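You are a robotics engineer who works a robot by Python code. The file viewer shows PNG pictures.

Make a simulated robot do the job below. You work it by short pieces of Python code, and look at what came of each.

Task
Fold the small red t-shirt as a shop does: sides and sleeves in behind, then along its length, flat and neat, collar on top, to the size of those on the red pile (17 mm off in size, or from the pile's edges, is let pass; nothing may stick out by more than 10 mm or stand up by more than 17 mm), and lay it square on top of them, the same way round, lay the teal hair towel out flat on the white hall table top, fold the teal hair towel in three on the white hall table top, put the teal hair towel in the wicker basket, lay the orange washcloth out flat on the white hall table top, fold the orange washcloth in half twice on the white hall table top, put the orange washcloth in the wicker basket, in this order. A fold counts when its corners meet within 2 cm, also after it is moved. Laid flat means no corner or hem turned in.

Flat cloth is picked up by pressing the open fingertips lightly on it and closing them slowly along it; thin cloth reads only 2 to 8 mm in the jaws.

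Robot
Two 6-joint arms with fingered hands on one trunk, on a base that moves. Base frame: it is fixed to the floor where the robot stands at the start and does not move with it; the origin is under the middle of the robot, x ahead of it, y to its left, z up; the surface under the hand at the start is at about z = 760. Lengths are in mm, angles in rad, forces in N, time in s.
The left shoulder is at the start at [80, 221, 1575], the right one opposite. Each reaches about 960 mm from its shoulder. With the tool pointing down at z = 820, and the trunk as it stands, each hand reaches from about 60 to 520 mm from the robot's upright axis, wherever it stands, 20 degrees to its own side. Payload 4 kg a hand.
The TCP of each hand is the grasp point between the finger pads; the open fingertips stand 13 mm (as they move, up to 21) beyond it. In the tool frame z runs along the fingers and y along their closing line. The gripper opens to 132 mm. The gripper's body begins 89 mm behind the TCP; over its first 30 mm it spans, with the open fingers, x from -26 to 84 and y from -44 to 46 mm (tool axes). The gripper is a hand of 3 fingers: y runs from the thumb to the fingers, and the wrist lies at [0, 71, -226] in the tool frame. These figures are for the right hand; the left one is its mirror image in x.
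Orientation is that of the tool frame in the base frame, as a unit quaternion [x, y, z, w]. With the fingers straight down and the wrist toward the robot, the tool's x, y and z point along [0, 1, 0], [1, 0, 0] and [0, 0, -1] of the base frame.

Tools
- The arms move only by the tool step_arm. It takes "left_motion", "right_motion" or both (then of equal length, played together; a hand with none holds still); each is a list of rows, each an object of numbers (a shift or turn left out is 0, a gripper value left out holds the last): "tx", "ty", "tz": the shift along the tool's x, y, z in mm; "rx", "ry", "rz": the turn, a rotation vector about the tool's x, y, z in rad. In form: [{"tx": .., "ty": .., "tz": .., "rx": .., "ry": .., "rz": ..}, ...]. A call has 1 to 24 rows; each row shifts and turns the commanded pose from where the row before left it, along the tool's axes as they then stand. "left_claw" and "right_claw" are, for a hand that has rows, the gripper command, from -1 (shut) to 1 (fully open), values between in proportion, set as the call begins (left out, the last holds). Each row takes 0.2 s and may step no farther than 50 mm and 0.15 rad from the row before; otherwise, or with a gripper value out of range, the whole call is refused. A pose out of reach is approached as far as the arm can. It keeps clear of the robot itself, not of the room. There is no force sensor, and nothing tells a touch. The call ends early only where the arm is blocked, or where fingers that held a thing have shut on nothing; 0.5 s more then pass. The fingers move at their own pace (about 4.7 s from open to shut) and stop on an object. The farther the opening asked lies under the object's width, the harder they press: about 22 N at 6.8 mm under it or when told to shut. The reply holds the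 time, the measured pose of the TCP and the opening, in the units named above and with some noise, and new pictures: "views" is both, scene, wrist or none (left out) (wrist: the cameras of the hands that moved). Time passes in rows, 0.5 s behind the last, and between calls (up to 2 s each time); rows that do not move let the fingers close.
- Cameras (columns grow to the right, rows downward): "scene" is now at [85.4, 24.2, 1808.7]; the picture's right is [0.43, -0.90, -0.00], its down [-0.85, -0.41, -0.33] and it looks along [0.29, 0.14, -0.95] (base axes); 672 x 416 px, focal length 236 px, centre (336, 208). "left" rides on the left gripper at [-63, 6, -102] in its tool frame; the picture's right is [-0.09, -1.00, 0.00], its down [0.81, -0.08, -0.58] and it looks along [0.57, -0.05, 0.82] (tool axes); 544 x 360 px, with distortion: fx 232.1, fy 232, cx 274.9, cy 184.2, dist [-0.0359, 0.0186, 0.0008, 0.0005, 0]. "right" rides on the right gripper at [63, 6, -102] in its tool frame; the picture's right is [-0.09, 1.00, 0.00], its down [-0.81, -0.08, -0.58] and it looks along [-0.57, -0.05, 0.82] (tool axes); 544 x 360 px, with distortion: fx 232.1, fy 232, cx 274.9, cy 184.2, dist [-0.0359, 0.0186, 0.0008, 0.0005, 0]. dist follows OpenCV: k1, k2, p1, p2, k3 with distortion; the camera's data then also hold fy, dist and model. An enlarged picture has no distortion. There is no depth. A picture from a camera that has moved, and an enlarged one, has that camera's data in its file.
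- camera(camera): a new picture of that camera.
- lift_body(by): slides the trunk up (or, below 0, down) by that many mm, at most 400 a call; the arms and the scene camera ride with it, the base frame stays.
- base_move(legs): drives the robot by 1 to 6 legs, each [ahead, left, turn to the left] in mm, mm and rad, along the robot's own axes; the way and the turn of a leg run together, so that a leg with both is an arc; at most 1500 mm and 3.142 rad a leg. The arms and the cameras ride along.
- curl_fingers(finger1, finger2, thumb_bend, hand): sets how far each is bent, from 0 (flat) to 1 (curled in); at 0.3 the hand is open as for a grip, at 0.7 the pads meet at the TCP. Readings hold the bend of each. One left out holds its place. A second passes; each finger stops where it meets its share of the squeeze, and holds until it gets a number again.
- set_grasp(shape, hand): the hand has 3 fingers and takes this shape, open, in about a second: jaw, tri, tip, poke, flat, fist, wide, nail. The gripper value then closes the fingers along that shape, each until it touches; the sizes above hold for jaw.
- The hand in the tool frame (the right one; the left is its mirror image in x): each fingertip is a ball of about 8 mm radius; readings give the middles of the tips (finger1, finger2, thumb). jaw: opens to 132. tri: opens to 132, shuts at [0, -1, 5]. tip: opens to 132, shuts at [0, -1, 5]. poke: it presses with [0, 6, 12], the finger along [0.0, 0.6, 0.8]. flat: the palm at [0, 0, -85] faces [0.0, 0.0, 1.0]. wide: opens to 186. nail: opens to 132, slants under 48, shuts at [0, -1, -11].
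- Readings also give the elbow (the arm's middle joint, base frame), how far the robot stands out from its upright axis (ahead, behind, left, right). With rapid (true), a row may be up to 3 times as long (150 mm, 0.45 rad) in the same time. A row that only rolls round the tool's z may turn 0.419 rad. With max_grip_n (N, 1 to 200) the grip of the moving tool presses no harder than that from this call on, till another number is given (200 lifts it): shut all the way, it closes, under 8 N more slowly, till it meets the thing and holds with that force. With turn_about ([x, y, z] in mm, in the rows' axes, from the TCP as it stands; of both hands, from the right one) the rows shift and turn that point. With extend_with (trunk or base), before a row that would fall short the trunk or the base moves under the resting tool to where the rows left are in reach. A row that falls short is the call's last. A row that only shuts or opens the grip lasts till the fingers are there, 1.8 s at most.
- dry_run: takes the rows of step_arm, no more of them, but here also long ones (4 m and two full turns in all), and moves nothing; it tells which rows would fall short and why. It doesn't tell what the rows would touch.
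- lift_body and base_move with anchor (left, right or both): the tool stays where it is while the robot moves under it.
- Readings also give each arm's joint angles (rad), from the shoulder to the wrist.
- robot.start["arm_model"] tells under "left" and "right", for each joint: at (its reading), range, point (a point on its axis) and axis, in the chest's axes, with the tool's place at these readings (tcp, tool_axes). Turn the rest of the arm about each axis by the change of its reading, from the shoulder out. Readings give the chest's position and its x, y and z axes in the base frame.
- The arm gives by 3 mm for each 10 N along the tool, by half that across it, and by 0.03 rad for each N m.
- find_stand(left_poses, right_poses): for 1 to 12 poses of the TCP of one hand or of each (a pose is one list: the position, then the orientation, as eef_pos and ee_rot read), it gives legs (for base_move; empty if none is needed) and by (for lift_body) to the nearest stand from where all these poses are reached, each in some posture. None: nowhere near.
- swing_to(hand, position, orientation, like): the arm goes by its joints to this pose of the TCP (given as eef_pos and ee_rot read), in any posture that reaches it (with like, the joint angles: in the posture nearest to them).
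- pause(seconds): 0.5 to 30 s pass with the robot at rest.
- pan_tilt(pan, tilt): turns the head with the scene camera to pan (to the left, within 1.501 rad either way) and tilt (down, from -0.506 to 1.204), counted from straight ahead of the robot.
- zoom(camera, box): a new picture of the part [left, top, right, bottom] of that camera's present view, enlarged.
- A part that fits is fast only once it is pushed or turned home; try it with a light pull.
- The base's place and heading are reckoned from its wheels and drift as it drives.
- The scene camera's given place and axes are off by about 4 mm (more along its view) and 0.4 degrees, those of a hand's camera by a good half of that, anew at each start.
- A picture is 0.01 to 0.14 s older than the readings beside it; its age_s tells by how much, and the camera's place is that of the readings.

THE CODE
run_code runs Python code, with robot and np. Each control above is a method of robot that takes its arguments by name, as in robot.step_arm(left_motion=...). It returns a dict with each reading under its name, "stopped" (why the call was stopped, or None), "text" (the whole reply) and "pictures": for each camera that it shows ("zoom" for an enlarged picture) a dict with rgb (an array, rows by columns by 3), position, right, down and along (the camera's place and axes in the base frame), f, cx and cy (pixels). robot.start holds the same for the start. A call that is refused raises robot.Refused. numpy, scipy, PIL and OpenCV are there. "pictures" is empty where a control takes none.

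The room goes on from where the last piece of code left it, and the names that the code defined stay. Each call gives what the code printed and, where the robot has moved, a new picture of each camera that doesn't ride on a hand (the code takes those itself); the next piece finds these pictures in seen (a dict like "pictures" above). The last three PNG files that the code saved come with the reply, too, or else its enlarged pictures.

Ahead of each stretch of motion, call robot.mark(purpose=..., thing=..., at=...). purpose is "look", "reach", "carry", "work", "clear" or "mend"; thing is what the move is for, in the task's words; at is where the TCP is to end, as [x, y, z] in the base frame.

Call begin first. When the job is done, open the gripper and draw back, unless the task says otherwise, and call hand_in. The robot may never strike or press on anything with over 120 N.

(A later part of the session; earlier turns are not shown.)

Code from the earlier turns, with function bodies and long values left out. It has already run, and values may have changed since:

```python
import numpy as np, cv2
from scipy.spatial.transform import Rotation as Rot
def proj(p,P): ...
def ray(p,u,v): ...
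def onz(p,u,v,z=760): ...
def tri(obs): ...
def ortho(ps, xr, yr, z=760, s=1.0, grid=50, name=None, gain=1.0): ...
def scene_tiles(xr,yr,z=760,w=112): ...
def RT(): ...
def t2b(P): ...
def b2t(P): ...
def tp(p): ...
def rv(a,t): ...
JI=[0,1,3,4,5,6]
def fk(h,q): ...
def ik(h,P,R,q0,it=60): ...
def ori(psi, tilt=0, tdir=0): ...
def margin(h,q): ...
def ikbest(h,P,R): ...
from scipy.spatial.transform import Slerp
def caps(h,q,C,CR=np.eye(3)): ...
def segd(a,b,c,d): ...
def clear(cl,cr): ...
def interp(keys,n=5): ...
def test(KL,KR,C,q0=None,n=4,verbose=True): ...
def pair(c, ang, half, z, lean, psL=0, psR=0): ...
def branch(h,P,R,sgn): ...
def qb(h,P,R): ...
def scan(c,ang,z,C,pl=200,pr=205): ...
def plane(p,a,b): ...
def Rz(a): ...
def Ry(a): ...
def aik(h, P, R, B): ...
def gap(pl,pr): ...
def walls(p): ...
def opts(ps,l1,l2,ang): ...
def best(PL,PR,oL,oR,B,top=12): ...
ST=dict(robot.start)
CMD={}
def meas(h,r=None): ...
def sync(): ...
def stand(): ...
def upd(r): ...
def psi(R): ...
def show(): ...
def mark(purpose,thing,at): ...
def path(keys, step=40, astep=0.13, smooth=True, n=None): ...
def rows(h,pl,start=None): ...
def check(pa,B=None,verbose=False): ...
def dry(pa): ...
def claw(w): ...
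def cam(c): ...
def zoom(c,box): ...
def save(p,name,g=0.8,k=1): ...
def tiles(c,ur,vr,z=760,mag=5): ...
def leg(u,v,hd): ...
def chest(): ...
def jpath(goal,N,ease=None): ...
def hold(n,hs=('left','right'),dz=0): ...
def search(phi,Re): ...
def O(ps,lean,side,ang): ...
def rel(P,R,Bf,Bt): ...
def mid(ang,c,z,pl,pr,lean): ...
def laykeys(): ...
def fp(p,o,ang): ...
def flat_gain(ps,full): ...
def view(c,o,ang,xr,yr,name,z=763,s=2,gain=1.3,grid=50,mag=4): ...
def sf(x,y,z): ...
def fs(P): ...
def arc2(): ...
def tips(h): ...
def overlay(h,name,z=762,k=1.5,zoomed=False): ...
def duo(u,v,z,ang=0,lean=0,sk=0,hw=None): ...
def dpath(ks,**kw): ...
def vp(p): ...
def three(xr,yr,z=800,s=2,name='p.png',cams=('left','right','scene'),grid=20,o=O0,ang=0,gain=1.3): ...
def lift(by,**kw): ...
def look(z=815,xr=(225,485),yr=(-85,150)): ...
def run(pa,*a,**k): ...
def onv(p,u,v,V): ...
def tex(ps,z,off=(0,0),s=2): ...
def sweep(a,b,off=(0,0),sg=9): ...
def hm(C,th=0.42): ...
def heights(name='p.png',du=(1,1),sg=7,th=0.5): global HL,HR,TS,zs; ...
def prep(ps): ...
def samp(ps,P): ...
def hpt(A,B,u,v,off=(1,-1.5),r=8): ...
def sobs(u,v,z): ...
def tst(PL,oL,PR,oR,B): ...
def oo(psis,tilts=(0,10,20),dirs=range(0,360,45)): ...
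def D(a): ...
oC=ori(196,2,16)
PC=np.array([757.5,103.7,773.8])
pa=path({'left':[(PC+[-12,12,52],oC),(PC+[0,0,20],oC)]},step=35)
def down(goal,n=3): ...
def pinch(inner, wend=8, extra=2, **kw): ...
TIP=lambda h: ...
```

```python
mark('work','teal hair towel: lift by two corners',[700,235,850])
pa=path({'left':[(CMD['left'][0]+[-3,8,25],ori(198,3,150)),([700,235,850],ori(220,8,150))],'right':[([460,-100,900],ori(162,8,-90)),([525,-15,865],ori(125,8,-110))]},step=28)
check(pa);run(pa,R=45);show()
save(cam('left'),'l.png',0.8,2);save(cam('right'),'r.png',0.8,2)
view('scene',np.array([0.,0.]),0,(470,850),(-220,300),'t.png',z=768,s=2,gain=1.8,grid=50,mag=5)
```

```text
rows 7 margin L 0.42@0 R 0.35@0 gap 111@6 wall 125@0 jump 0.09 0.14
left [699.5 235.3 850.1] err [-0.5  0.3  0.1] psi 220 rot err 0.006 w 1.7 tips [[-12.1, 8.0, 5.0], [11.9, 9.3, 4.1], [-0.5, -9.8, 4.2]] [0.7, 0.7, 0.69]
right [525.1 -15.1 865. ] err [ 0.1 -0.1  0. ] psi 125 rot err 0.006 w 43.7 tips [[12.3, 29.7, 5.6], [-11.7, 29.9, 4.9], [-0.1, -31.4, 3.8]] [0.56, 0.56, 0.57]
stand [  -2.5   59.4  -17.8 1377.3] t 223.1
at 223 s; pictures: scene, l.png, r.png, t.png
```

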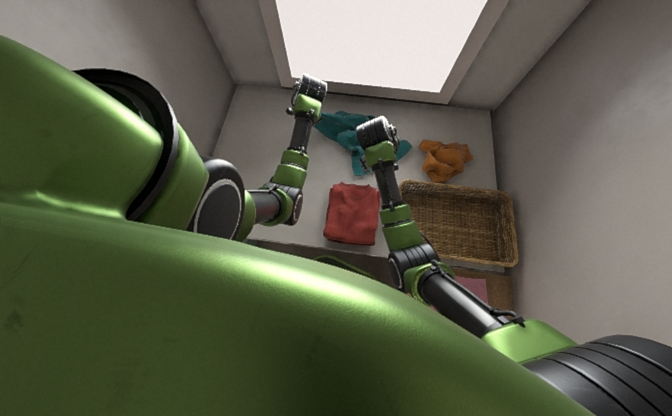

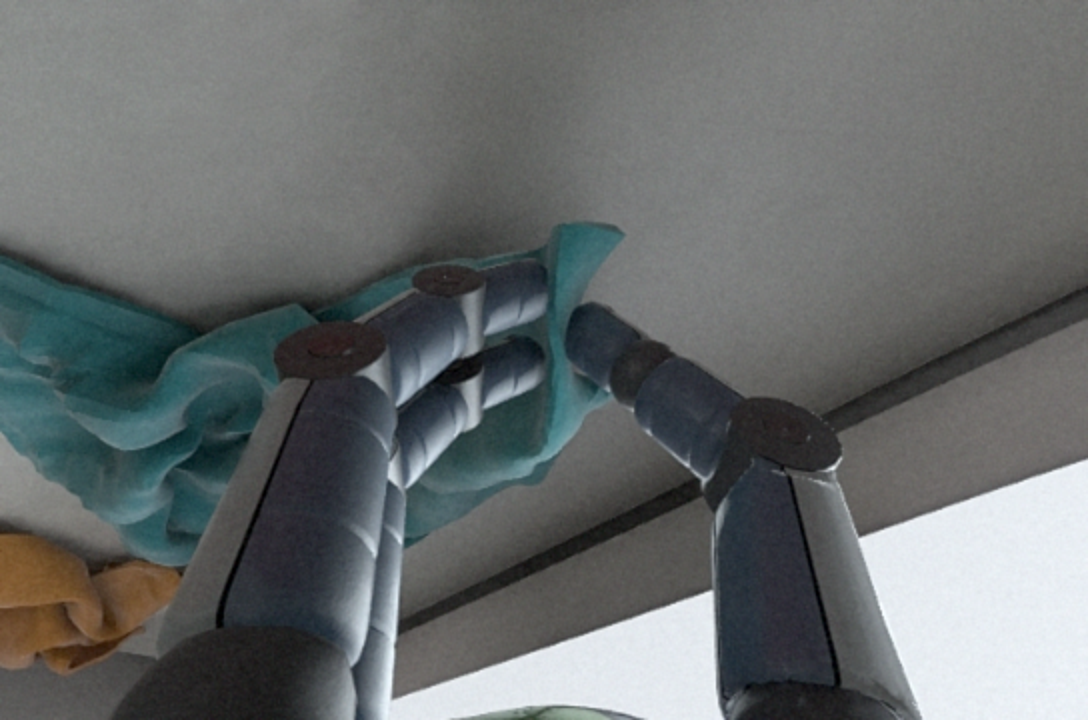

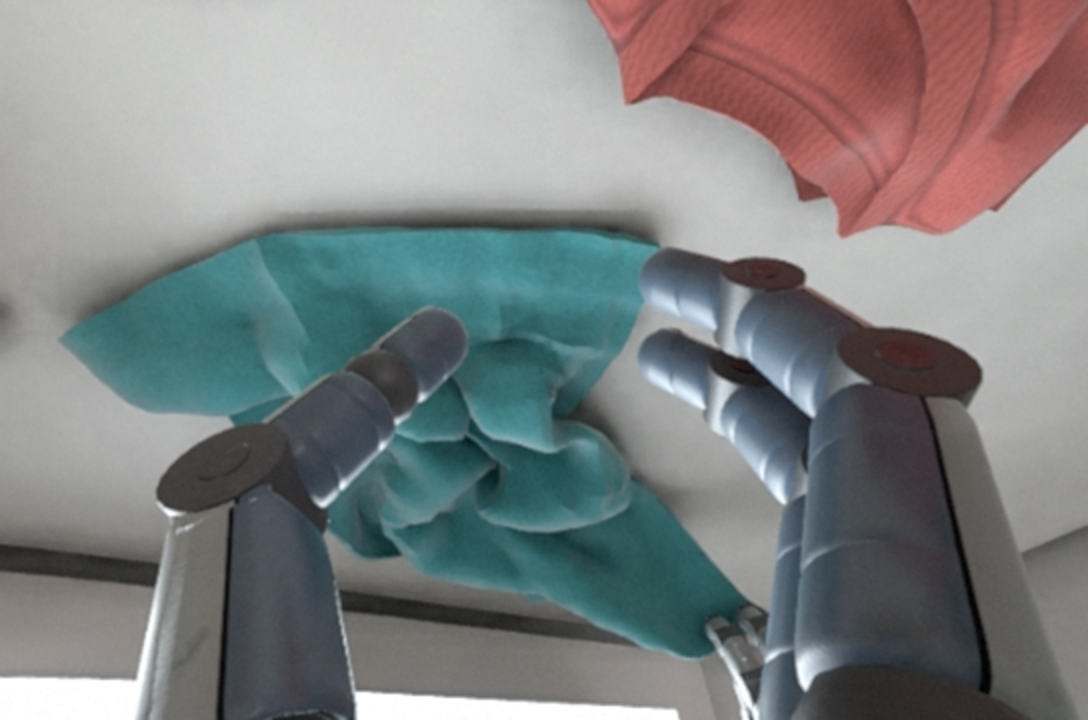

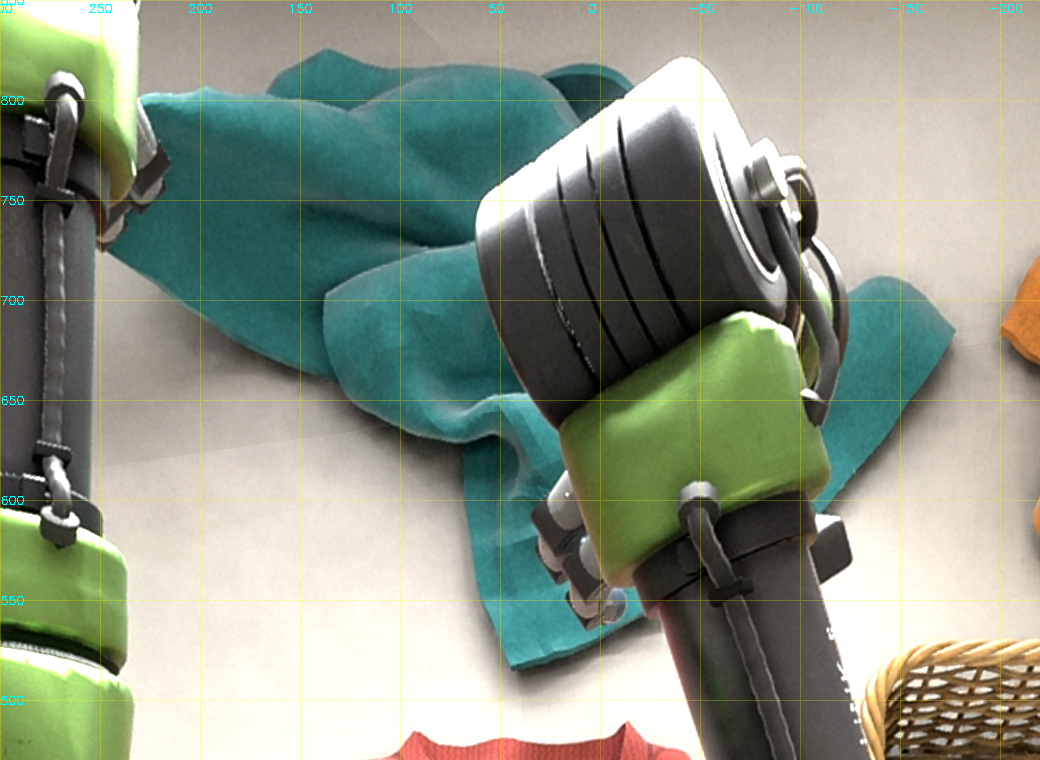

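```python
oA=ori(112,1,112);PA=np.array([540,39.5,773.6])
pa=path({'right':[(PA+[-3,-10,55],ori(114,2,-110)),(PA+[0,0,24],oA)]},step=30)
check(pa,verbose=True);print(tst(CMD['left'][0],CMD['left'][1],PA,oA,stand()))
mark('reach','teal hair towel: near corner',PA)
run(pa,R=35);show();print(tips('right'))
three((470,610),(-30,110),z=768,s=4,name='p.png',cams=('right','left'),grid=20,gain=1.5)
```

```text
rows 4 margin L 0.73@0 R 0.23@3 gap 15@3 wall 175@0 jump 0.00 0.17
0 [0.23, 0.27, 1.53, -0.46, -1.19, -2.28] 0.73 [-0.74, 0.41, 1.36, -0.63, -1.61, -1.72] 0.40 75 175
1 [0.23, 0.27, 1.53, -0.46, -1.19, -2.28] 0.73 [-0.78, 0.48, 1.2, -0.66, -1.63, -1.6] 0.38 45 175
2 [0.23, 0.27, 1.53, -0.46, -1.19, -2.28] 0.73 [-0.8, 0.54, 1.05, -0.69, -1.62, -1.5] 0.37 25 175
3 [0.23, 0.27, 1.53, -0.46, -1.19, -2.28] 0.73 [-0.82, 0.59, 0.88, -0.71, -1.58, -1.41] 0.23 15 175
L [0.23, 0.27, 1.53, -0.46, -1.19, -2.28] 0.73 R [-0.82, 0.62, 0.76, -0.71, -1.51, -1.35] 0.14 gap 25 wall 175
left [699.6 235.4 850.1] err [-0.4  0.4  0.1] psi 220 rot err 0.006 w 1.7 tips [[-12.1, 8.0, 5.0], [11.9, 9.3, 4.1], [-0.5, -9.8, 4.2]] [0.7, 0.7, 0.69]
right [540.   40.2 797.1] err [ 0.   0.7 -0.5] psi 112 rot err 0.003 w 34.7 tips [[12.7, 24.7, 5.0], [-11.9, 24.6, 4.9], [-0.7, -26.3, 4.1]] [0.6, 0.6, 0.59]
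stand [  -2.5   59.4  -17.8 1377.3] t 224.6
[[519.   58.3 791.7]
 [541.8  67.4 791.7]
 [550.6  16.1 793.5]]
at 225 s; pictures: scene, p.png
```

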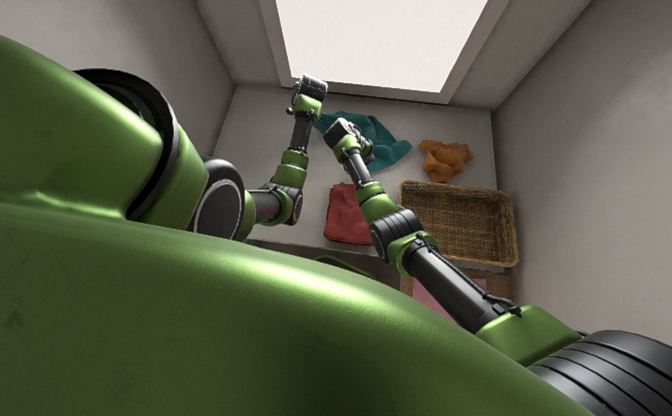

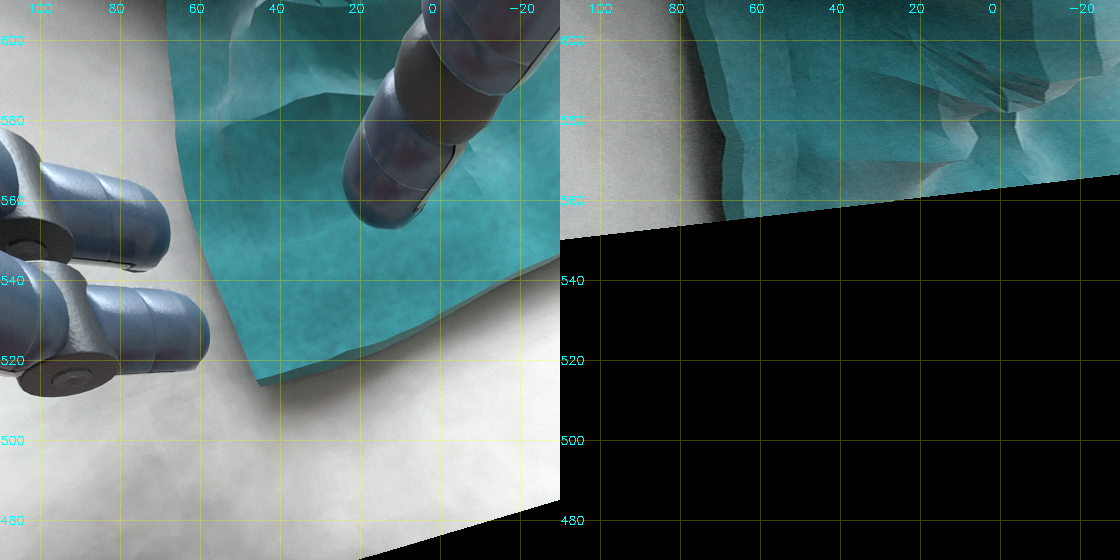

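```python
PA=PA+2*D(112)+[0.5,0,0]
down({'right':(PA,oA)},2);print(tips('right'))
pinch({'right':-1},wend=4);show()
save(cam('right'),'r.png',0.8,2);save(zoom('right',[180,100,360,220]),'p.png',0.8,2)
```

```text
[[518.9  60.1 770.4]
 [541.8  69.2 770.5]
 [550.2  17.6 772.2]]
left [699.5 235.4 850. ] err [-0.5  0.4  0. ] psi 220 rot err 0.006 w 1.7 tips [[-12.1, 8.0, 5.0], [11.9, 9.3, 4.1], [-0.5, -9.8, 4.2]] [0.7, 0.7, 0.69]
right [546.8  28.5 776.2] err [1.4 1.1 2.6] psi 112 rot err 0.004 w 0.0 tips [[11.9, 4.4, 5.5], [-11.6, 5.5, 6.0], [0.6, -13.2, 3.6]] [0.71, 0.71, 0.67]
stand [  -2.5   59.4  -17.8 1377.3] t 227.7
at 228 s; pictures: scene, r.png, p.png
```

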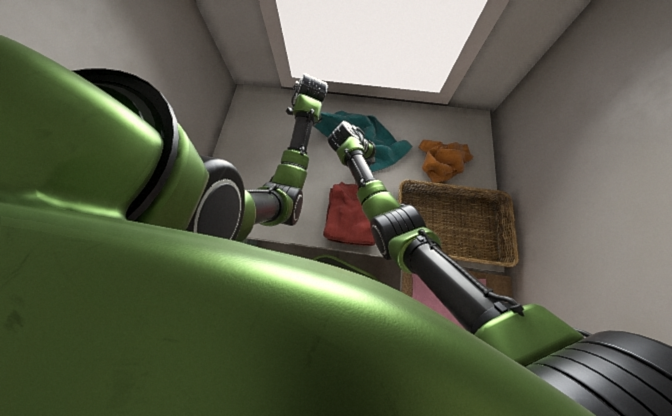

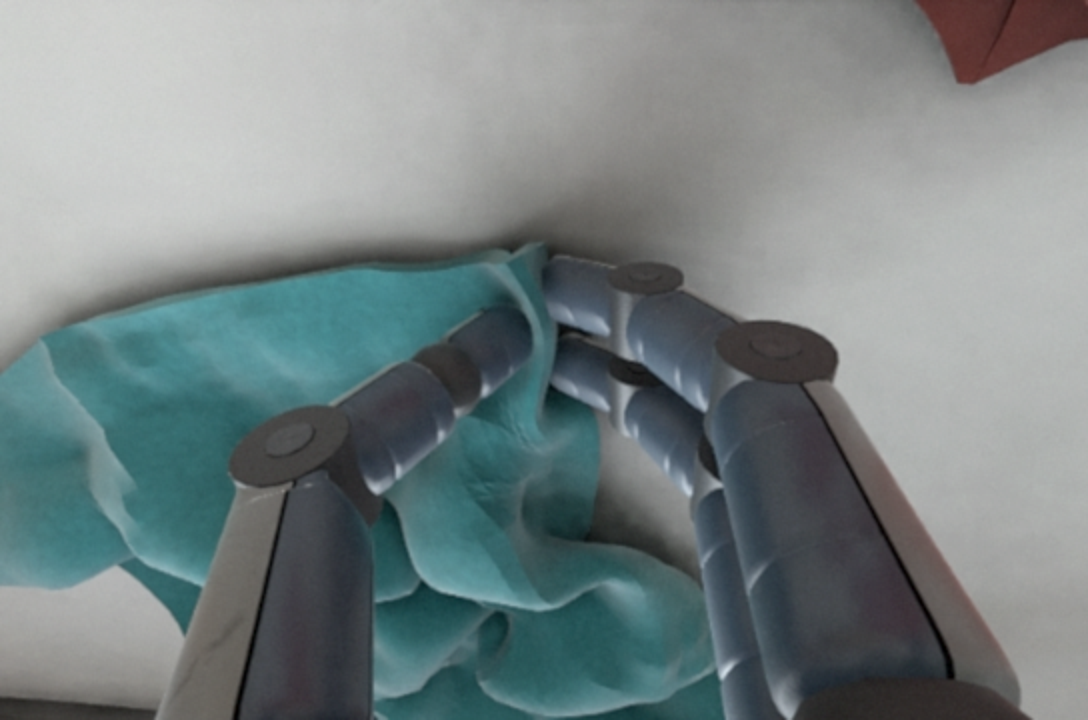

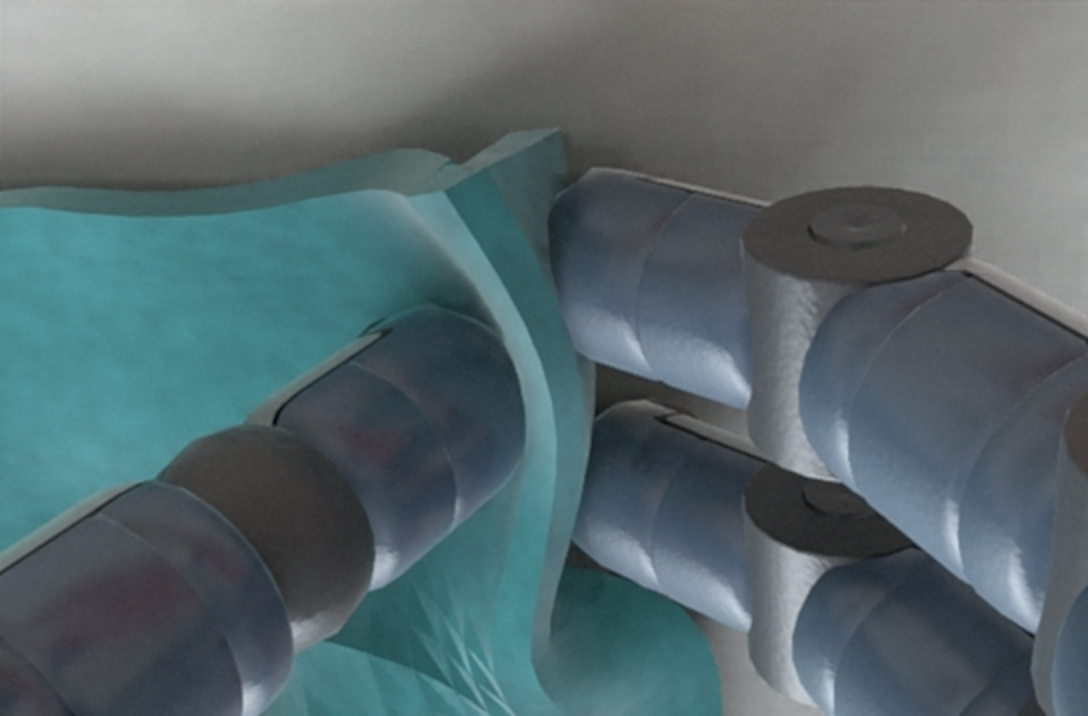

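```python
def safe(pa,B=None,g=25,w=20,m=0.04,verbose=False):
    B=B or stand();res=check(pa,B,verbose);N=len(res['left'][1])
    G=min(gap(res['left'][2][i:i+1],res['right'][2][i:i+1])[0,0] for i in range(N));Wl=min(walls(res['left'][2]).min(),walls(res['right'][2]).min())
    M=min(res[h][1].min() for h in pa);J=max(np.abs(np.diff(res[h][0],axis=0)).max() if N>1 else 0 for h in pa)
    if G<g or Wl<w or M<m or J>1: check(pa,B,True);raise RuntimeError('unsafe %.0f %.0f %.2f %.2f'%(G,Wl,M,J))
    return pa
mark('work','teal hair towel: lift by two corners',[640,-20,1060])
pa=path({'left':[([700,250,870],ori(224,8,150)),([675,285,950],ori(240,14,170)),([640,305,1060],ori(250,25,180))],
         'right':[([552,18,810],ori(115,2,-110)),([590,-15,920],ori(140,10,-150)),([630,-25,1060],ori(160,25,180))]},step=36)
safe(pa);run(pa);show()
save(cam('left'),'l.png',0.8,2);save(cam('right'),'r.png',0.8,2);save(zoom('scene',[230,30,500,200]),'s.png',0.7,2)
```

```text
rows 9 margin L 0.33@8 R 0.32@0 gap 54@0 wall 175@0 jump 0.08 0.17
left [ 638.8  305.3 1060.8] err [-1.2  0.3  0.8] psi 252 rot err 0.003 w 1.7 tips [[-12.1, 8.0, 5.0], [11.9, 9.3, 4.1], [-0.5, -9.8, 4.2]] [0.7, 0.7, 0.69]
right [ 628.8  -25.1 1059.9] err [-1.2 -0.1 -0.1] psi 158 rot err 0.004 w 0.0 tips [[12.0, 3.6, 4.4], [-12.1, 3.5, 6.0], [-0.4, -11.7, 2.6]] [0.71, 0.72, 0.67]
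stand [  -2.5   59.4  -17.8 1377.2] t 231.2
at 234 s; pictures: scene, l.png, r.png, s.png
```

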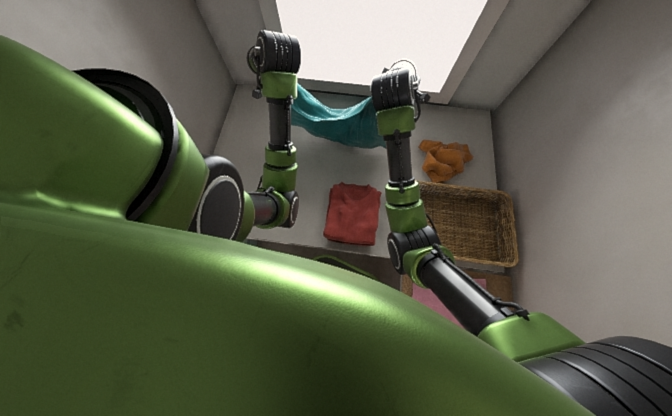

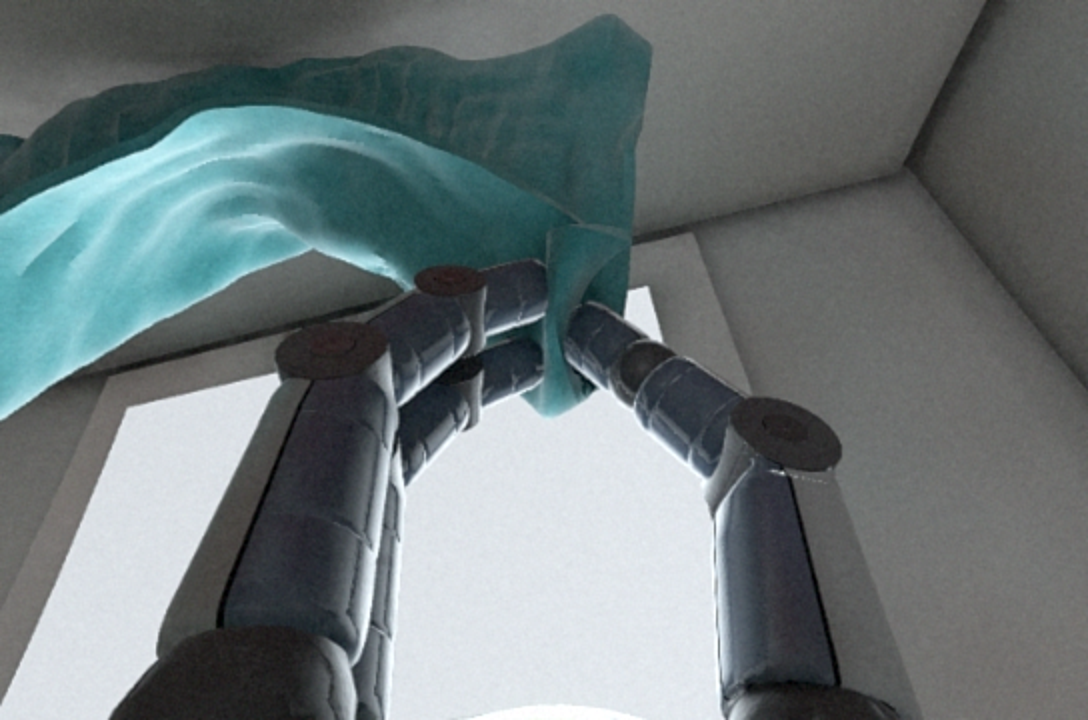

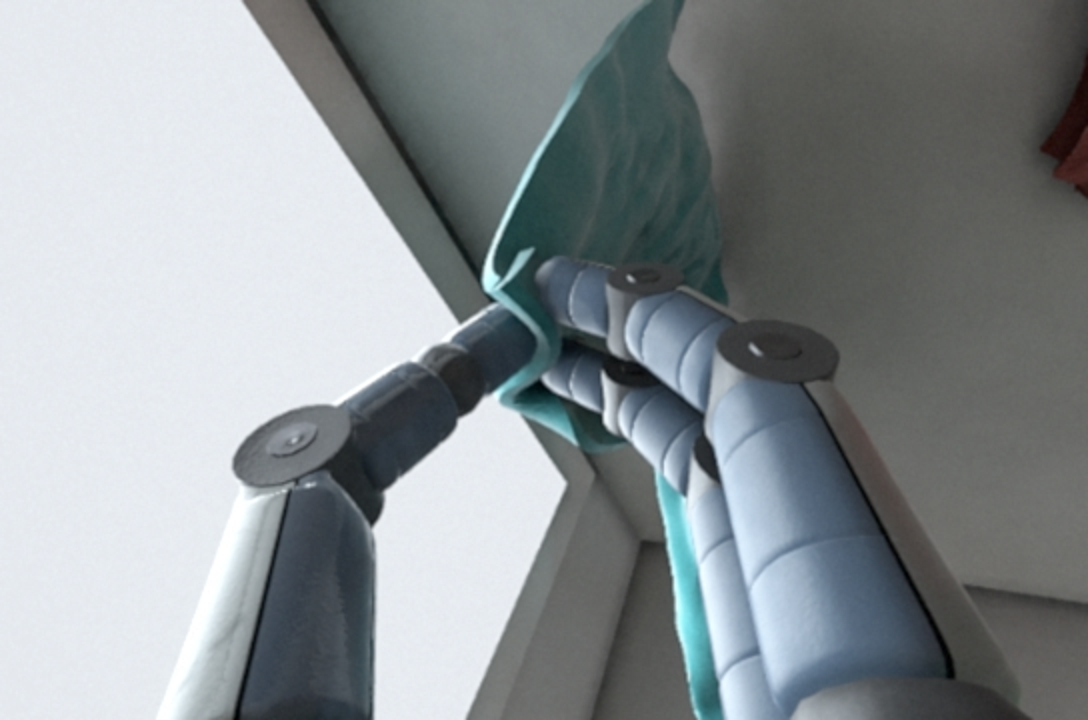

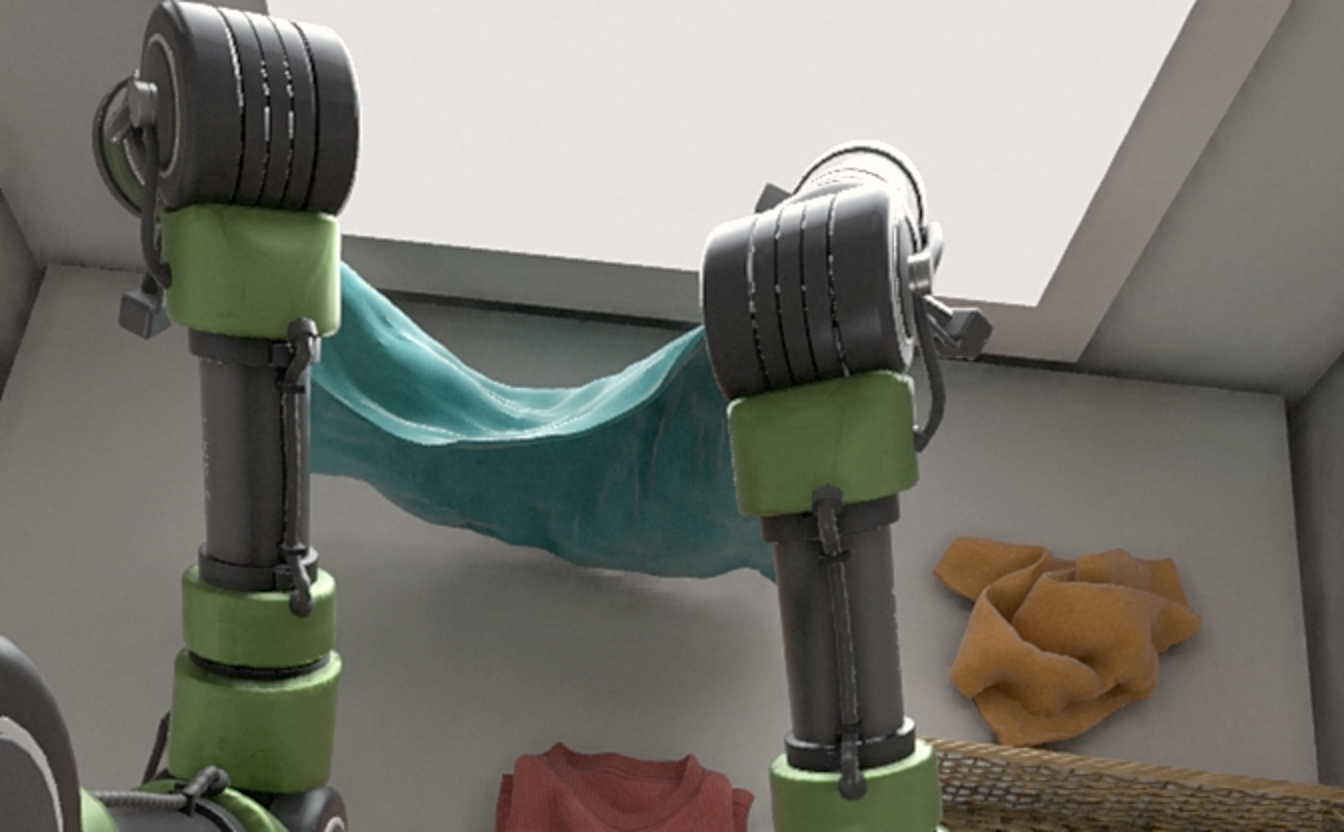

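```python
zsn=zoom('scene',[230,30,500,200]);pl=cam('left')
def dense(pts,n=12):
    pts=np.array(pts,float);return np.concatenate([np.linspace(a,b,n,endpoint=False) for a,b in zip(pts[:-1],pts[1:])]+[pts[-1:]])
def curve(p1,c1,p2,c2):
    c2=dense(c2);out=[]
    for a in c1:
        r=[tri([(p1,*a),(p2,*b)]) for b in c2];i=int(np.argmin([x[1][0] for x in r]));out.append(np.r_[r[i][0],r[i][1][0]])
    return np.array(out)
top_s=np.array([(312,365),(345,402),(385,430),(420,443),(460,443),(520,437),(580,432),(620,415),(665,380),(703,340)])/2
top_l=np.array([(560,212),(500,182),(430,145),(360,120),(300,108),(220,107),(190,118),(150,148),(70,178),(0,213)])/2
c=curve(pl,top_l,zsn,top_s);print(np.round(c))
bot_l=np.array([(650,45),(610,15),(570,30),(510,58),(460,60),(400,46),(300,62),(220,68),(130,85),(70,105)])/2
print(np.round([onz(pl,a,b,765) for a,b in bot_l]))
print(np.round([onz(zsn,a/2,b/2,765) for a,b in [(312,472),(360,480),(420,520),(500,540),(560,560),(690,577),(760,570),(775,582)]]))
save(zoom('right',[240,0,420,120]),'r.png',0.6,2);save(zoom('left',[220,0,400,120]),'l.png',0.6,2)
```

```text
[[ 3346.    85. -2086.     0.]
 [ 1022.   191.   468.     0.]
 [  727.   220.   808.     0.]
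 [  613.   257.   978.     0.]
 [  603.   243.   980.     0.]
 [  605.   206.   958.     0.]
 [  603.   196.   961.     0.]
 [  571.   255.  1051.     0.]
 [  605.   149.   971.     0.]
 [  606.   122.   978.     0.]]
[[727. 390. 765.]
 [700. 364. 765.]
 [702. 336. 765.]
 [707. 290. 765.]
 [698. 255. 765.]
 [678. 220. 765.]
 [668. 150. 765.]
 [656.  96. 765.]
 [648.  31. 765.]
 [648. -19. 765.]]
[[714. 341. 765.]
 [712. 298. 765.]
 [678. 239. 765.]
 [668. 167. 765.]
 [655. 114. 765.]
 [654.   2. 765.]
 [669. -56. 765.]
 [659. -69. 765.]]
at 235 s; pictures: r.png, l.png
```

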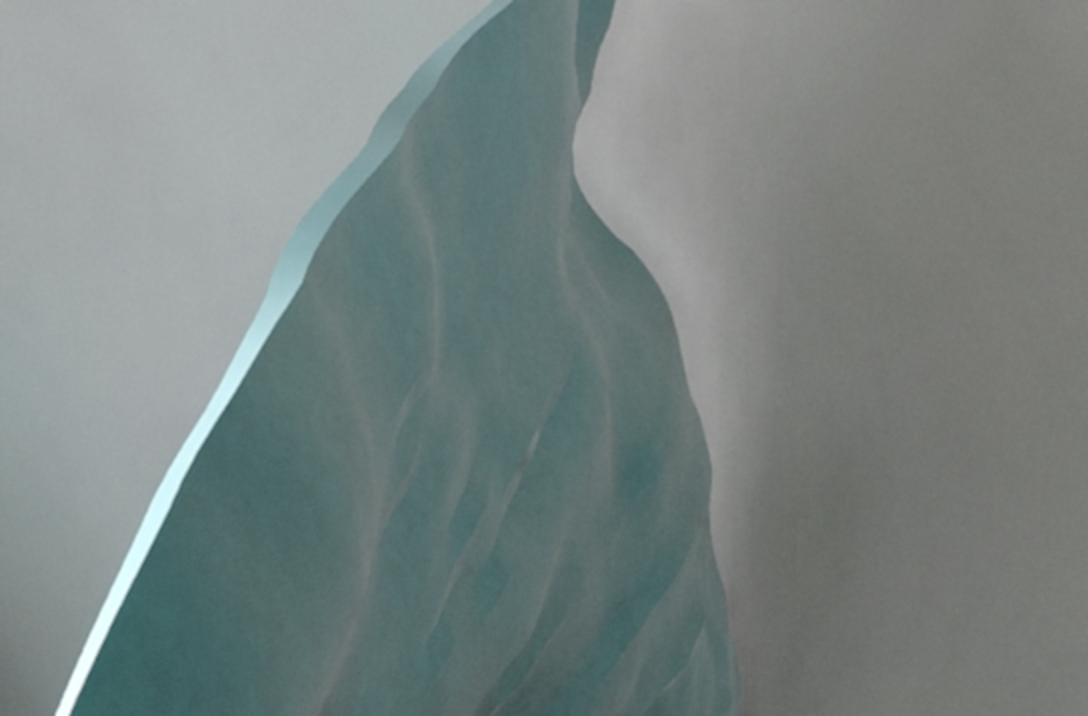

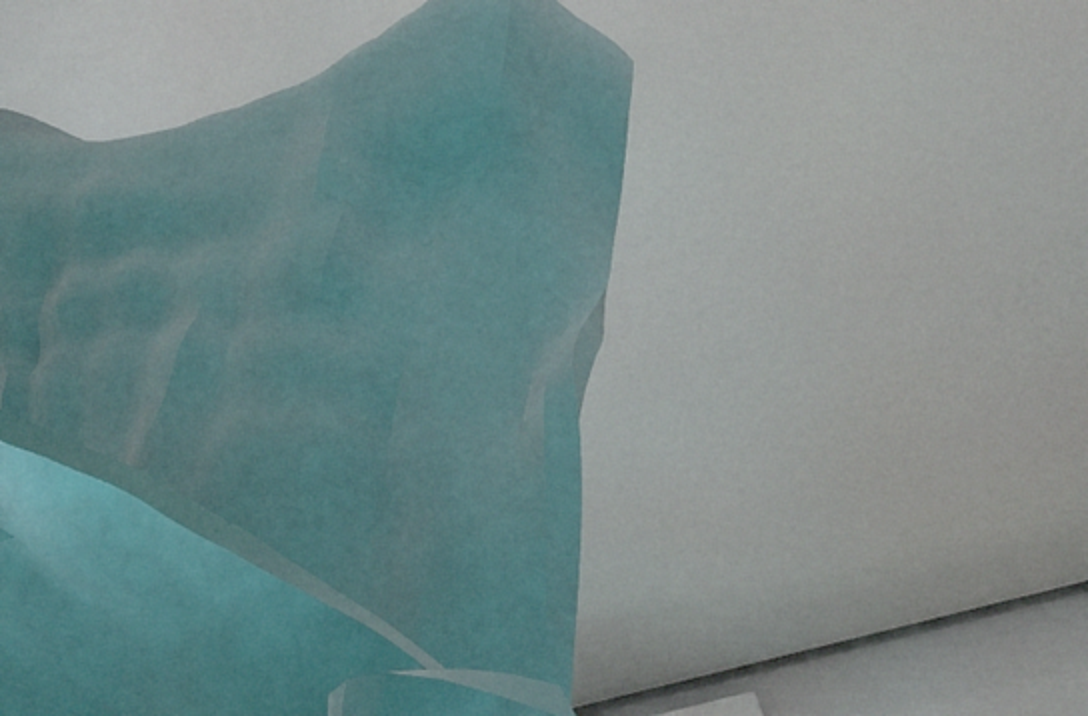

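```python
oLs=oo([180,190,200],(0,10,20,30));oRs=oo([90,105,120],(0,15,30,45))
for B in[(0,270,0,1330),(0,270,-10,1350),(0,220,0,1330),(0,220,-10,1377),(-40,270,-15,1350),(0,180,0,1330)]:
    print(B)
    for v,z in((185,1075),(280,960),(380,860),(455,778)):
        b=best(np.array([700,v,z]),np.array([295,v,z]),oLs,oRs,B,top=70);print('   ',v,z,'%.2f'%b[0],b[1],b[2],'%.2f %.2f %.0f'%b[3:])
```

```text
(0, 270, 0, 1330)
    185 1075 -0.09 (200, 30, 135) (120, 45, 135) 0.66 -0.09 -14
    280 960 -0.02 (200, 30, 180) (120, 45, 225) 0.78 -0.02 53
    380 860 0.34 (200, 30, 135) (120, 45, 270) 0.54 0.34 74
    455 778 0.33 (200, 10, 45) (120, 45, 225) 0.33 0.37 90
(0, 270, -10, 1350)
    185 1075 -0.05 (190, 20, 135) (120, 45, 135) 0.52 -0.05 -7
    280 960 0.11 (200, 30, 180) (120, 45, 270) 0.78 0.11 54
    380 860 0.37 (200, 20, 315) (120, 45, 225) 0.40 0.37 83
    455 778 0.38 (200, 10, 315) (120, 45, 225) 0.38 0.40 78
(0, 220, 0, 1330)
    185 1075 -0.12 (200, 30, 180) (120, 45, 180) 0.65 -0.12 45
    280 960 0.09 (200, 30, 180) (120, 45, 225) 0.68 0.09 28
    380 860 0.31 (200, 20, 45) (120, 45, 270) 0.31 0.33 64
    455 778 0.32 (200, 10, 315) (120, 45, 225) 0.32 0.36 76
(0, 220, -10, 1377)
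    185 1075 -0.04 (200, 30, 135) (120, 45, 180) 0.69 -0.04 64
    280 960 0.24 (200, 30, 135) (120, 45, 225) 0.60 0.24 52
    380 860 0.35 (200, 20, 315) (120, 45, 225) 0.35 0.39 79
    455 778 0.34 (190, 30, 270) (120, 45, 225) 0.34 0.37 69
(-40, 270, -15, 1350)
    185 1075 0.06 (180, 30, 45) (120, 45, 135) 0.35 0.06 29
    280 960 0.17 (200, 30, 180) (105, 45, 225) 0.76 0.17 47
    380 860 0.36 (200, 10, 0) (120, 45, 225) 0.38 0.49 72
    455 778 0.32 (200, 10, 315) (105, 45, 225) 0.32 0.48 73
(0, 180, 0, 1330)
    185 1075 -0.13 (200, 30, 135) (120, 45, 180) 0.64 -0.13 33
    280 960 0.06 (200, 30, 135) (120, 45, 225) 0.53 0.06 25
    380 860 0.23 (200, 20, 0) (120, 45, 270) 0.24 0.32 46
    455 778 0.25 (200, 30, 270) (120, 45, 225) 0.30 0.37 50
at 235 s; pictures: none, as the robot has not moved
```

```python
oLs=oo([185,200],(0,15,30,45));oRs=oo([90,105,120,135],(0,15,30))
for v,z in((185,1075),(280,960),(380,860),(455,778)):
  for hd in(0,-15):
    for cz in(1400,1480,1560):
        B=(0,260,hd,cz);b=best(np.array([710,v,z]),np.array([305,v,z]),oLs,oRs,B,top=70)
        q=aik('right',np.array([305,v,z]),ori(*b[2])[None],B)[0][0][JI]
        print(v,z,hd,cz,'%.2f'%b[0],b[1],b[2],'%.2f %.2f %.0f'%b[3:],np.round(q,2).tolist())
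```

```text
185 1075 0 1400 -0.06 (200, 45, 180) (135, 30, 180) 0.96 -0.06 43 [-1.23, -0.26, 2.62, -1.36, -2.02, -1.86]
185 1075 0 1480 0.08 (200, 45, 135) (135, 30, 180) 0.96 0.08 95 [-1.23, -0.41, 2.46, -1.23, -1.93, -1.53]
185 1075 0 1560 0.18 (200, 45, 135) (135, 15, 270) 0.69 0.18 111 [-0.66, -0.39, 2.38, -0.5, -1.73, -1.77]
185 1075 -15 1400 0.04 (200, 45, 180) (135, 30, 180) 0.81 0.04 48 [-1.28, -0.15, 2.53, -1.23, -1.88, -1.92]
185 1075 -15 1480 0.19 (200, 45, 180) (135, 30, 180) 0.96 0.19 48 [-1.28, -0.3, 2.37, -1.16, -1.77, -1.64]
185 1075 -15 1560 0.35 (200, 45, 135) (135, 30, 180) 1.00 0.35 79 [-1.28, -0.36, 2.18, -1.13, -1.66, -1.4]
280 960 0 1400 0.18 (185, 45, 180) (135, 30, 225) 0.94 0.18 41 [-1.15, -0.35, 2.38, -0.85, -1.75, -1.3]
280 960 0 1480 0.38 (200, 45, 135) (135, 30, 225) 0.72 0.38 84 [-1.15, -0.41, 2.18, -0.83, -1.58, -1.11]
280 960 0 1560 0.37 (185, 30, 135) (135, 30, 225) 0.37 0.58 91 [-1.15, -0.4, 1.95, -0.84, -1.42, -0.94]
280 960 -15 1400 0.28 (200, 45, 135) (135, 30, 225) 0.78 0.28 84 [-1.23, -0.23, 2.29, -0.78, -1.65, -1.43]
280 960 -15 1480 0.47 (200, 15, 45) (135, 30, 225) 0.50 0.47 98 [-1.23, -0.29, 2.1, -0.78, -1.47, -1.25]
280 960 -15 1560 0.55 (200, 45, 135) (135, 30, 270) 0.64 0.68 110 [-0.93, -0.23, 1.89, -0.31, -1.29, -1.53]
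380 860 0 1400 0.32 (200, 30, 90) (135, 30, 225) 0.33 0.34 64 [-1.27, -0.15, 1.92, -0.85, -1.66, -1.02]
380 860 0 1480 0.29 (185, 45, 135) (135, 30, 270) 0.29 0.64 61 [-1.0, -0.16, 1.77, -0.41, -1.36, -1.19]
380 860 0 1560 0.01 (200, 30, 135) (135, 30, 270) 0.01 0.86 114 [-1.0, -0.12, 1.49, -0.44, -1.15, -1.09]
380 860 -15 1400 0.36 (200, 15, 0) (135, 30, 225) 0.38 0.45 73 [-1.39, -0.06, 1.83, -0.82, -1.55, -1.12]
380 860 -15 1480 0.32 (200, 15, 90) (135, 30, 225) 0.40 0.48 64 [-1.39, -0.06, 1.59, -0.84, -1.4, -0.94]
380 860 -15 1560 0.26 (200, 30, 135) (135, 30, 270) 0.26 0.72 68 [-1.14, 0.0, 1.36, -0.41, -1.09, -1.2]
455 778 0 1400 0.19 (200, 15, 180) (135, 30, 180) 0.36 0.19 41 [-1.42, 0.28, 1.09, -1.04, -1.81, -0.81]
455 778 0 1480 0.04 (185, 30, 180) (135, 30, 270) 0.04 0.64 57 [-1.1, 0.06, 1.29, -0.46, -1.17, -0.98]
455 778 0 1560 -0.37 (185, 15, 180) (135, 30, 270) -0.37 0.21 152 [-1.1, 0.19, 0.86, -0.55, -0.91, -0.81]
455 778 -15 1400 0.29 (200, 0, 0) (135, 30, 180) 0.38 0.29 72 [-1.57, 0.37, 0.96, -1.07, -1.7, -0.83]
455 778 -15 1480 0.26 (200, 15, 180) (135, 30, 225) 0.26 0.34 74 [-1.46, 0.21, 1.01, -0.9, -1.25, -0.65]
455 778 -15 1560 -0.14 (185, 15, 180) (135, 30, 270) -0.14 0.05 161 [-1.25, 0.36, 0.6, -0.58, -0.78, -0.85]
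at 235 s; pictures: none, as the robot has not moved
```

```python
for B in[(0,270,-18,1420),(0,270,-10,1400),(0,270,-10,1440)]:
    print(B)
    for oR_ in[(100,0,0),(110,10,250),(115,15,250),(115,20,270),(120,25,250)]:
        print(' end',oR_,tst([748,484,778],ori(192,6,180),[345,475,778],ori(*oR_),B))
    for oR_ in[(115,15,250),(120,25,225),(125,30,200)]:
        print(' start',oR_,tst([748,190,1065],ori(190,25,150),[350,180,1065],ori(*oR_),B))
```

```text
(0, 270, -18, 1420)
 end (100, 0, 0) L [0.34, 0.39, 1.0, -0.2, -0.61, -2.84] 0.17 R [-1.32, 0.86, 0.21, -0.45, -1.62, -0.64] -0.13 gap -65 wall 65
 end (110, 10, 250) L [0.34, 0.39, 1.0, -0.2, -0.61, -2.84] 0.17 R [-1.32, 0.55, 0.78, -0.5, -1.62, -0.83] 0.15 gap -37 wall 93
 end (115, 15, 250) L [0.34, 0.39, 1.0, -0.2, -0.61, -2.84] 0.17 R [-1.32, 0.45, 0.95, -0.52, -1.56, -0.89] 0.28 gap -29 wall 93
 end (115, 20, 270) L [0.34, 0.39, 1.0, -0.2, -0.61, -2.84] 0.17 R [-1.26, 0.42, 1.01, -0.4, -1.51, -0.97] 0.34 gap -40 wall 93
 end (120, 25, 250) L [0.34, 0.39, 1.0, -0.2, -0.61, -2.84] 0.17 R [-1.3, 0.31, 1.15, -0.52, -1.41, -0.91] 0.48 gap -16 wall 93
 start (115, 15, 250) L [-0.16, 0.45, 1.66, -0.42, -1.13, -2.41] 0.59 R [-0.8, 0.12, 2.34, -0.66, -2.19, -1.92] -0.19 gap 90 wall 142
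 start (120, 25, 225) L [-0.16, 0.45, 1.66, -0.42, -1.13, -2.41] 0.59 R [-0.84, -0.05, 2.47, -0.64, -1.93, -1.8] 0.07 gap 101 wall 142
 start (125, 30, 200) L [-0.16, 0.45, 1.66, -0.42, -1.13, -2.41] 0.59 R [-1.01, -0.15, 2.47, -0.89, -1.76, -1.73] 0.09 gap 96 wall 142
(0, 270, -10, 1400)
 end (100, 0, 0) L [0.17, 0.47, 0.94, -0.24, -0.63, -2.78] 0.22 R [-1.22, 0.68, 0.61, -0.44, -1.83, -0.69] 0.05 gap -53 wall 65
 end (110, 10, 250) L [0.17, 0.47, 0.94, -0.24, -0.63, -2.78] 0.22 R [-1.23, 0.45, 1.01, -0.5, -1.76, -0.85] 0.25 gap -35 wall 93
 end (115, 15, 250) L [0.17, 0.47, 0.94, -0.24, -0.63, -2.78] 0.22 R [-1.23, 0.37, 1.14, -0.51, -1.68, -0.9] 0.33 gap -36 wall 93
 end (115, 20, 270) L [0.17, 0.47, 0.94, -0.24, -0.63, -2.78] 0.22 R [-1.17, 0.33, 1.2, -0.39, -1.63, -0.97] 0.38 gap -43 wall 93
 end (120, 25, 250) L [0.17, 0.47, 0.94, -0.24, -0.63, -2.78] 0.22 R [-1.22, 0.23, 1.31, -0.52, -1.51, -0.91] 0.49 gap -18 wall 93
 start (115, 15, 250) L [-0.3, 0.55, 1.55, -0.43, -1.12, -2.4] 0.60 R [-0.7, 0.1, 2.45, -0.72, -2.28, -1.97] -0.27 gap 91 wall 132
 start (120, 25, 225) L [-0.3, 0.55, 1.55, -0.43, -1.12, -2.4] 0.60 R [-0.75, -0.07, 2.58, -0.69, -2.02, -1.83] -0.02 gap 103 wall 132
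 start (125, 30, 200) L [-0.3, 0.55, 1.55, -0.43, -1.12, -2.4] 0.60 R [-0.95, -0.18, 2.57, -0.95, -1.85, -1.76] -0.01 gap 98 wall 132
(0, 270, -10, 1440)
 end (100, 0, 0) L [0.17, 0.53, 0.71, -0.31, -0.47, -2.7] 0.11 R [-1.22, 0.82, 0.21, -0.43, -1.6, -0.58] -0.10 gap -27 wall 65
 end (110, 10, 250) L [0.17, 0.53, 0.71, -0.31, -0.47, -2.7] 0.11 R [-1.23, 0.5, 0.82, -0.49, -1.63, -0.78] 0.18 gap 12 wall 93
 end (115, 15, 250) L [0.17, 0.53, 0.71, -0.31, -0.47, -2.7] 0.11 R [-1.23, 0.4, 0.97, -0.51, -1.56, -0.83] 0.30 gap 21 wall 93
 end (115, 20, 270) L [0.17, 0.53, 0.71, -0.31, -0.47, -2.7] 0.11 R [-1.17, 0.36, 1.04, -0.39, -1.51, -0.92] 0.37 gap 13 wall 93
 end (120, 25, 250) L [0.17, 0.53, 0.71, -0.31, -0.47, -2.7] 0.11 R [-1.22, 0.26, 1.16, -0.52, -1.4, -0.85] 0.49 gap 37 wall 93
 start (115, 15, 250) L [-0.3, 0.51, 1.5, -0.45, -1.04, -2.35] 0.65 R [-0.7, 0.01, 2.4, -0.65, -2.17, -1.86] -0.16 gap 92 wall 132
 start (120, 25, 225) L [-0.3, 0.51, 1.5, -0.45, -1.04, -2.35] 0.65 R [-0.75, -0.17, 2.51, -0.65, -1.9, -1.72] 0.05 gap 106 wall 132
 start (125, 30, 200) L [-0.3, 0.51, 1.5, -0.45, -1.04, -2.35] 0.65 R [-0.95, -0.27, 2.5, -0.92, -1.75, -1.63] 0.06 gap 100 wall 132
at 235 s; pictures: none, as the robot has not moved
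```

```python
oLs=oo([190,200],(0,10,20),(135,180,225))
res=[]
for th,PRr in((10,[327,450,778]),(10,[300,450,778]),(14,[310,440,778])):
  PLl=np.array(PRr)+402*D(th)+9*D(th+90)
  for sv in(260,295):
    for hd in(-20,-10,0):
      for cz in(1400,1440,1480):
        for oR_ in[(th+90,0,0),(th+100,10,250),(th+100,18,250),(th+105,22,235)]:
            B=(0,sv,hd,cz);b=best(PLl,np.array(PRr,float),oLs,([oR_],ori(*oR_)[None]),B,top=20)
            res.append((round(b[0],2),th,PRr[0],sv,hd,cz,b[1],oR_,round(b[3],2),round(b[4],2),round(b[5])))
for tl in(0,10,18,22):
    for r in sorted([r for r in res if r[7][1]==tl],reverse=True)[:5]:print(*r)
    print()
```

```text
0.1 14 310 295 -10 1480 (200, 10, 135) (104, 0, 0) 0.17 0.1 21
0.09 14 310 295 0 1480 (200, 20, 180) (104, 0, 0) 0.09 0.21 19
0.09 10 300 260 0 1440 (200, 0, 0) (100, 0, 0) 0.09 0.1 19
0.08 10 300 295 0 1480 (200, 20, 180) (100, 0, 0) 0.1 0.19 16
0.07 14 310 295 0 1440 (190, 0, 0) (104, 0, 0) 0.09 0.07 27

0.17 14 310 295 -10 1480 (200, 10, 135) (114, 10, 250) 0.17 0.36 36
0.15 14 310 260 -10 1480 (200, 10, 225) (114, 10, 250) 0.15 0.21 30
0.14 14 310 295 -20 1480 (200, 0, 0) (114, 10, 250) 0.24 0.24 28
0.13 10 327 295 -20 1480 (200, 0, 0) (110, 10, 250) 0.13 0.14 44
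0.13 10 300 295 -10 1480 (200, 10, 135) (110, 10, 250) 0.19 0.33 26

0.2 14 310 295 -20 1480 (200, 0, 0) (114, 18, 250) 0.24 0.39 40
0.19 14 310 295 -10 1480 (200, 10, 180) (114, 18, 250) 0.2 0.5 37
0.19 10 300 295 -10 1480 (200, 10, 135) (110, 18, 250) 0.19 0.47 39
0.18 14 310 260 -20 1480 (200, 0, 0) (114, 18, 250) 0.18 0.25 39
0.17 14 310 295 0 1440 (200, 10, 135) (114, 18, 250) 0.17 0.35 34

0.26 10 300 295 -20 1480 (200, 0, 0) (115, 22, 235) 0.26 0.42 55
0.24 14 310 295 -20 1480 (200, 0, 0) (119, 22, 235) 0.24 0.44 64
0.23 10 300 260 -20 1480 (200, 0, 0) (115, 22, 235) 0.23 0.27 54
0.22 10 327 295 -20 1480 (190, 10, 225) (115, 22, 235) 0.22 0.35 43
0.22 10 300 295 -10 1480 (200, 10, 180) (115, 22, 235) 0.22 0.51 46
at 235 s; pictures: none, as the robot has not moved
```

```python
TT=12
Bl=(0,295,-15,1480)
def pairp(PRr,th,S,z,zl=None):
    PRr=np.array([PRr[0],PRr[1],z],float);return PRr+S*D(th)+9*D(th+90),PRr
PRe=np.array([310,455,778.])
PRs=PRe-280*D(TT+90)
PLs,PRs=pairp(PRs,TT,388,1200)
B1=stand();B1=(B1[0],B1[1],B1[2],1567)
gl=rel(PLs,ori(198,28,150),Bl,B1);gr=rel(PRs,ori(122,27,215),Bl,B1)
print(gl[0],gr[0])
old=dict(CMD)
for h in CMD:CMD[h]=(CMD[h][0]+[0,0,190],CMD[h][1])
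ks={'left':[],'right':[]}
c0=(CMD['left'][0]+CMD['right'][0])/2;c1=(gl[0]+gr[0])/2;d1=gl[0]-gr[0];a1=np.degrees(np.arctan2(d1[1],d1[0]))
for t,S in((0.25,370),(0.5,385),(0.75,388),(1,388)):
    c=c0+(c1-c0)*t;a=88+(a1-88)*t
    for h,s,g in(('left',1,gl),('right',-1,gr)):
        ks[h].append((c+s*S/2*D(a),Slerp([0,1],Rot.from_matrix([CMD[h][1],g[1]]))(t).as_matrix()))
pa=path(ks,step=30);check(pa,B1,True)
CMD.update(old)
```

```text
[ 741.3   -0.9 1200. ] [ 359.8  -72.1 1200. ]
rows 13 margin L 0.39@0 R 0.08@12 gap 144@12 wall 149@12 jump 0.05 0.09
0 [0.29, 0.24, 2.15, -0.62, -1.62, -2.11] 0.39 [-0.65, 0.4, 1.84, -0.56, -1.28, -2.46] 0.55 166 238
1 [0.28, 0.24, 2.12, -0.59, -1.57, -2.13] 0.44 [-0.63, 0.34, 1.94, -0.55, -1.33, -2.43] 0.57 183 226
2 [0.26, 0.25, 2.09, -0.56, -1.52, -2.15] 0.48 [-0.61, 0.28, 2.02, -0.55, -1.38, -2.4] 0.54 195 213
3 [0.24, 0.26, 2.05, -0.53, -1.46, -2.17] 0.51 [-0.61, 0.22, 2.11, -0.55, -1.43, -2.36] 0.46 204 200
4 [0.2, 0.28, 2.01, -0.51, -1.41, -2.19] 0.56 [-0.61, 0.15, 2.19, -0.56, -1.48, -2.3] 0.37 211 185
5 [0.16, 0.29, 1.96, -0.5, -1.36, -2.21] 0.60 [-0.61, 0.09, 2.27, -0.57, -1.53, -2.24] 0.30 213 173
6 [0.12, 0.31, 1.92, -0.48, -1.32, -2.22] 0.64 [-0.63, 0.04, 2.32, -0.59, -1.57, -2.18] 0.24 207 164
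7 [0.08, 0.32, 1.88, -0.47, -1.27, -2.24] 0.68 [-0.65, 0.0, 2.37, -0.61, -1.61, -2.12] 0.20 199 156
8 [0.04, 0.34, 1.85, -0.46, -1.23, -2.25] 0.72 [-0.66, -0.04, 2.4, -0.62, -1.64, -2.06] 0.16 189 151
9 [-0.0, 0.34, 1.82, -0.45, -1.2, -2.27] 0.74 [-0.68, -0.07, 2.43, -0.63, -1.68, -1.99] 0.13 179 150
10 [-0.05, 0.36, 1.78, -0.45, -1.17, -2.28] 0.72 [-0.7, -0.1, 2.46, -0.64, -1.71, -1.93] 0.11 169 149
11 [-0.09, 0.37, 1.75, -0.44, -1.14, -2.29] 0.71 [-0.73, -0.13, 2.47, -0.65, -1.74, -1.86] 0.09 157 149
12 [-0.13, 0.39, 1.7, -0.43, -1.1, -2.31] 0.69 [-0.76, -0.15, 2.48, -0.66, -1.77, -1.79] 0.08 144 149
at 235 s; pictures: none, as the robot has not moved
```

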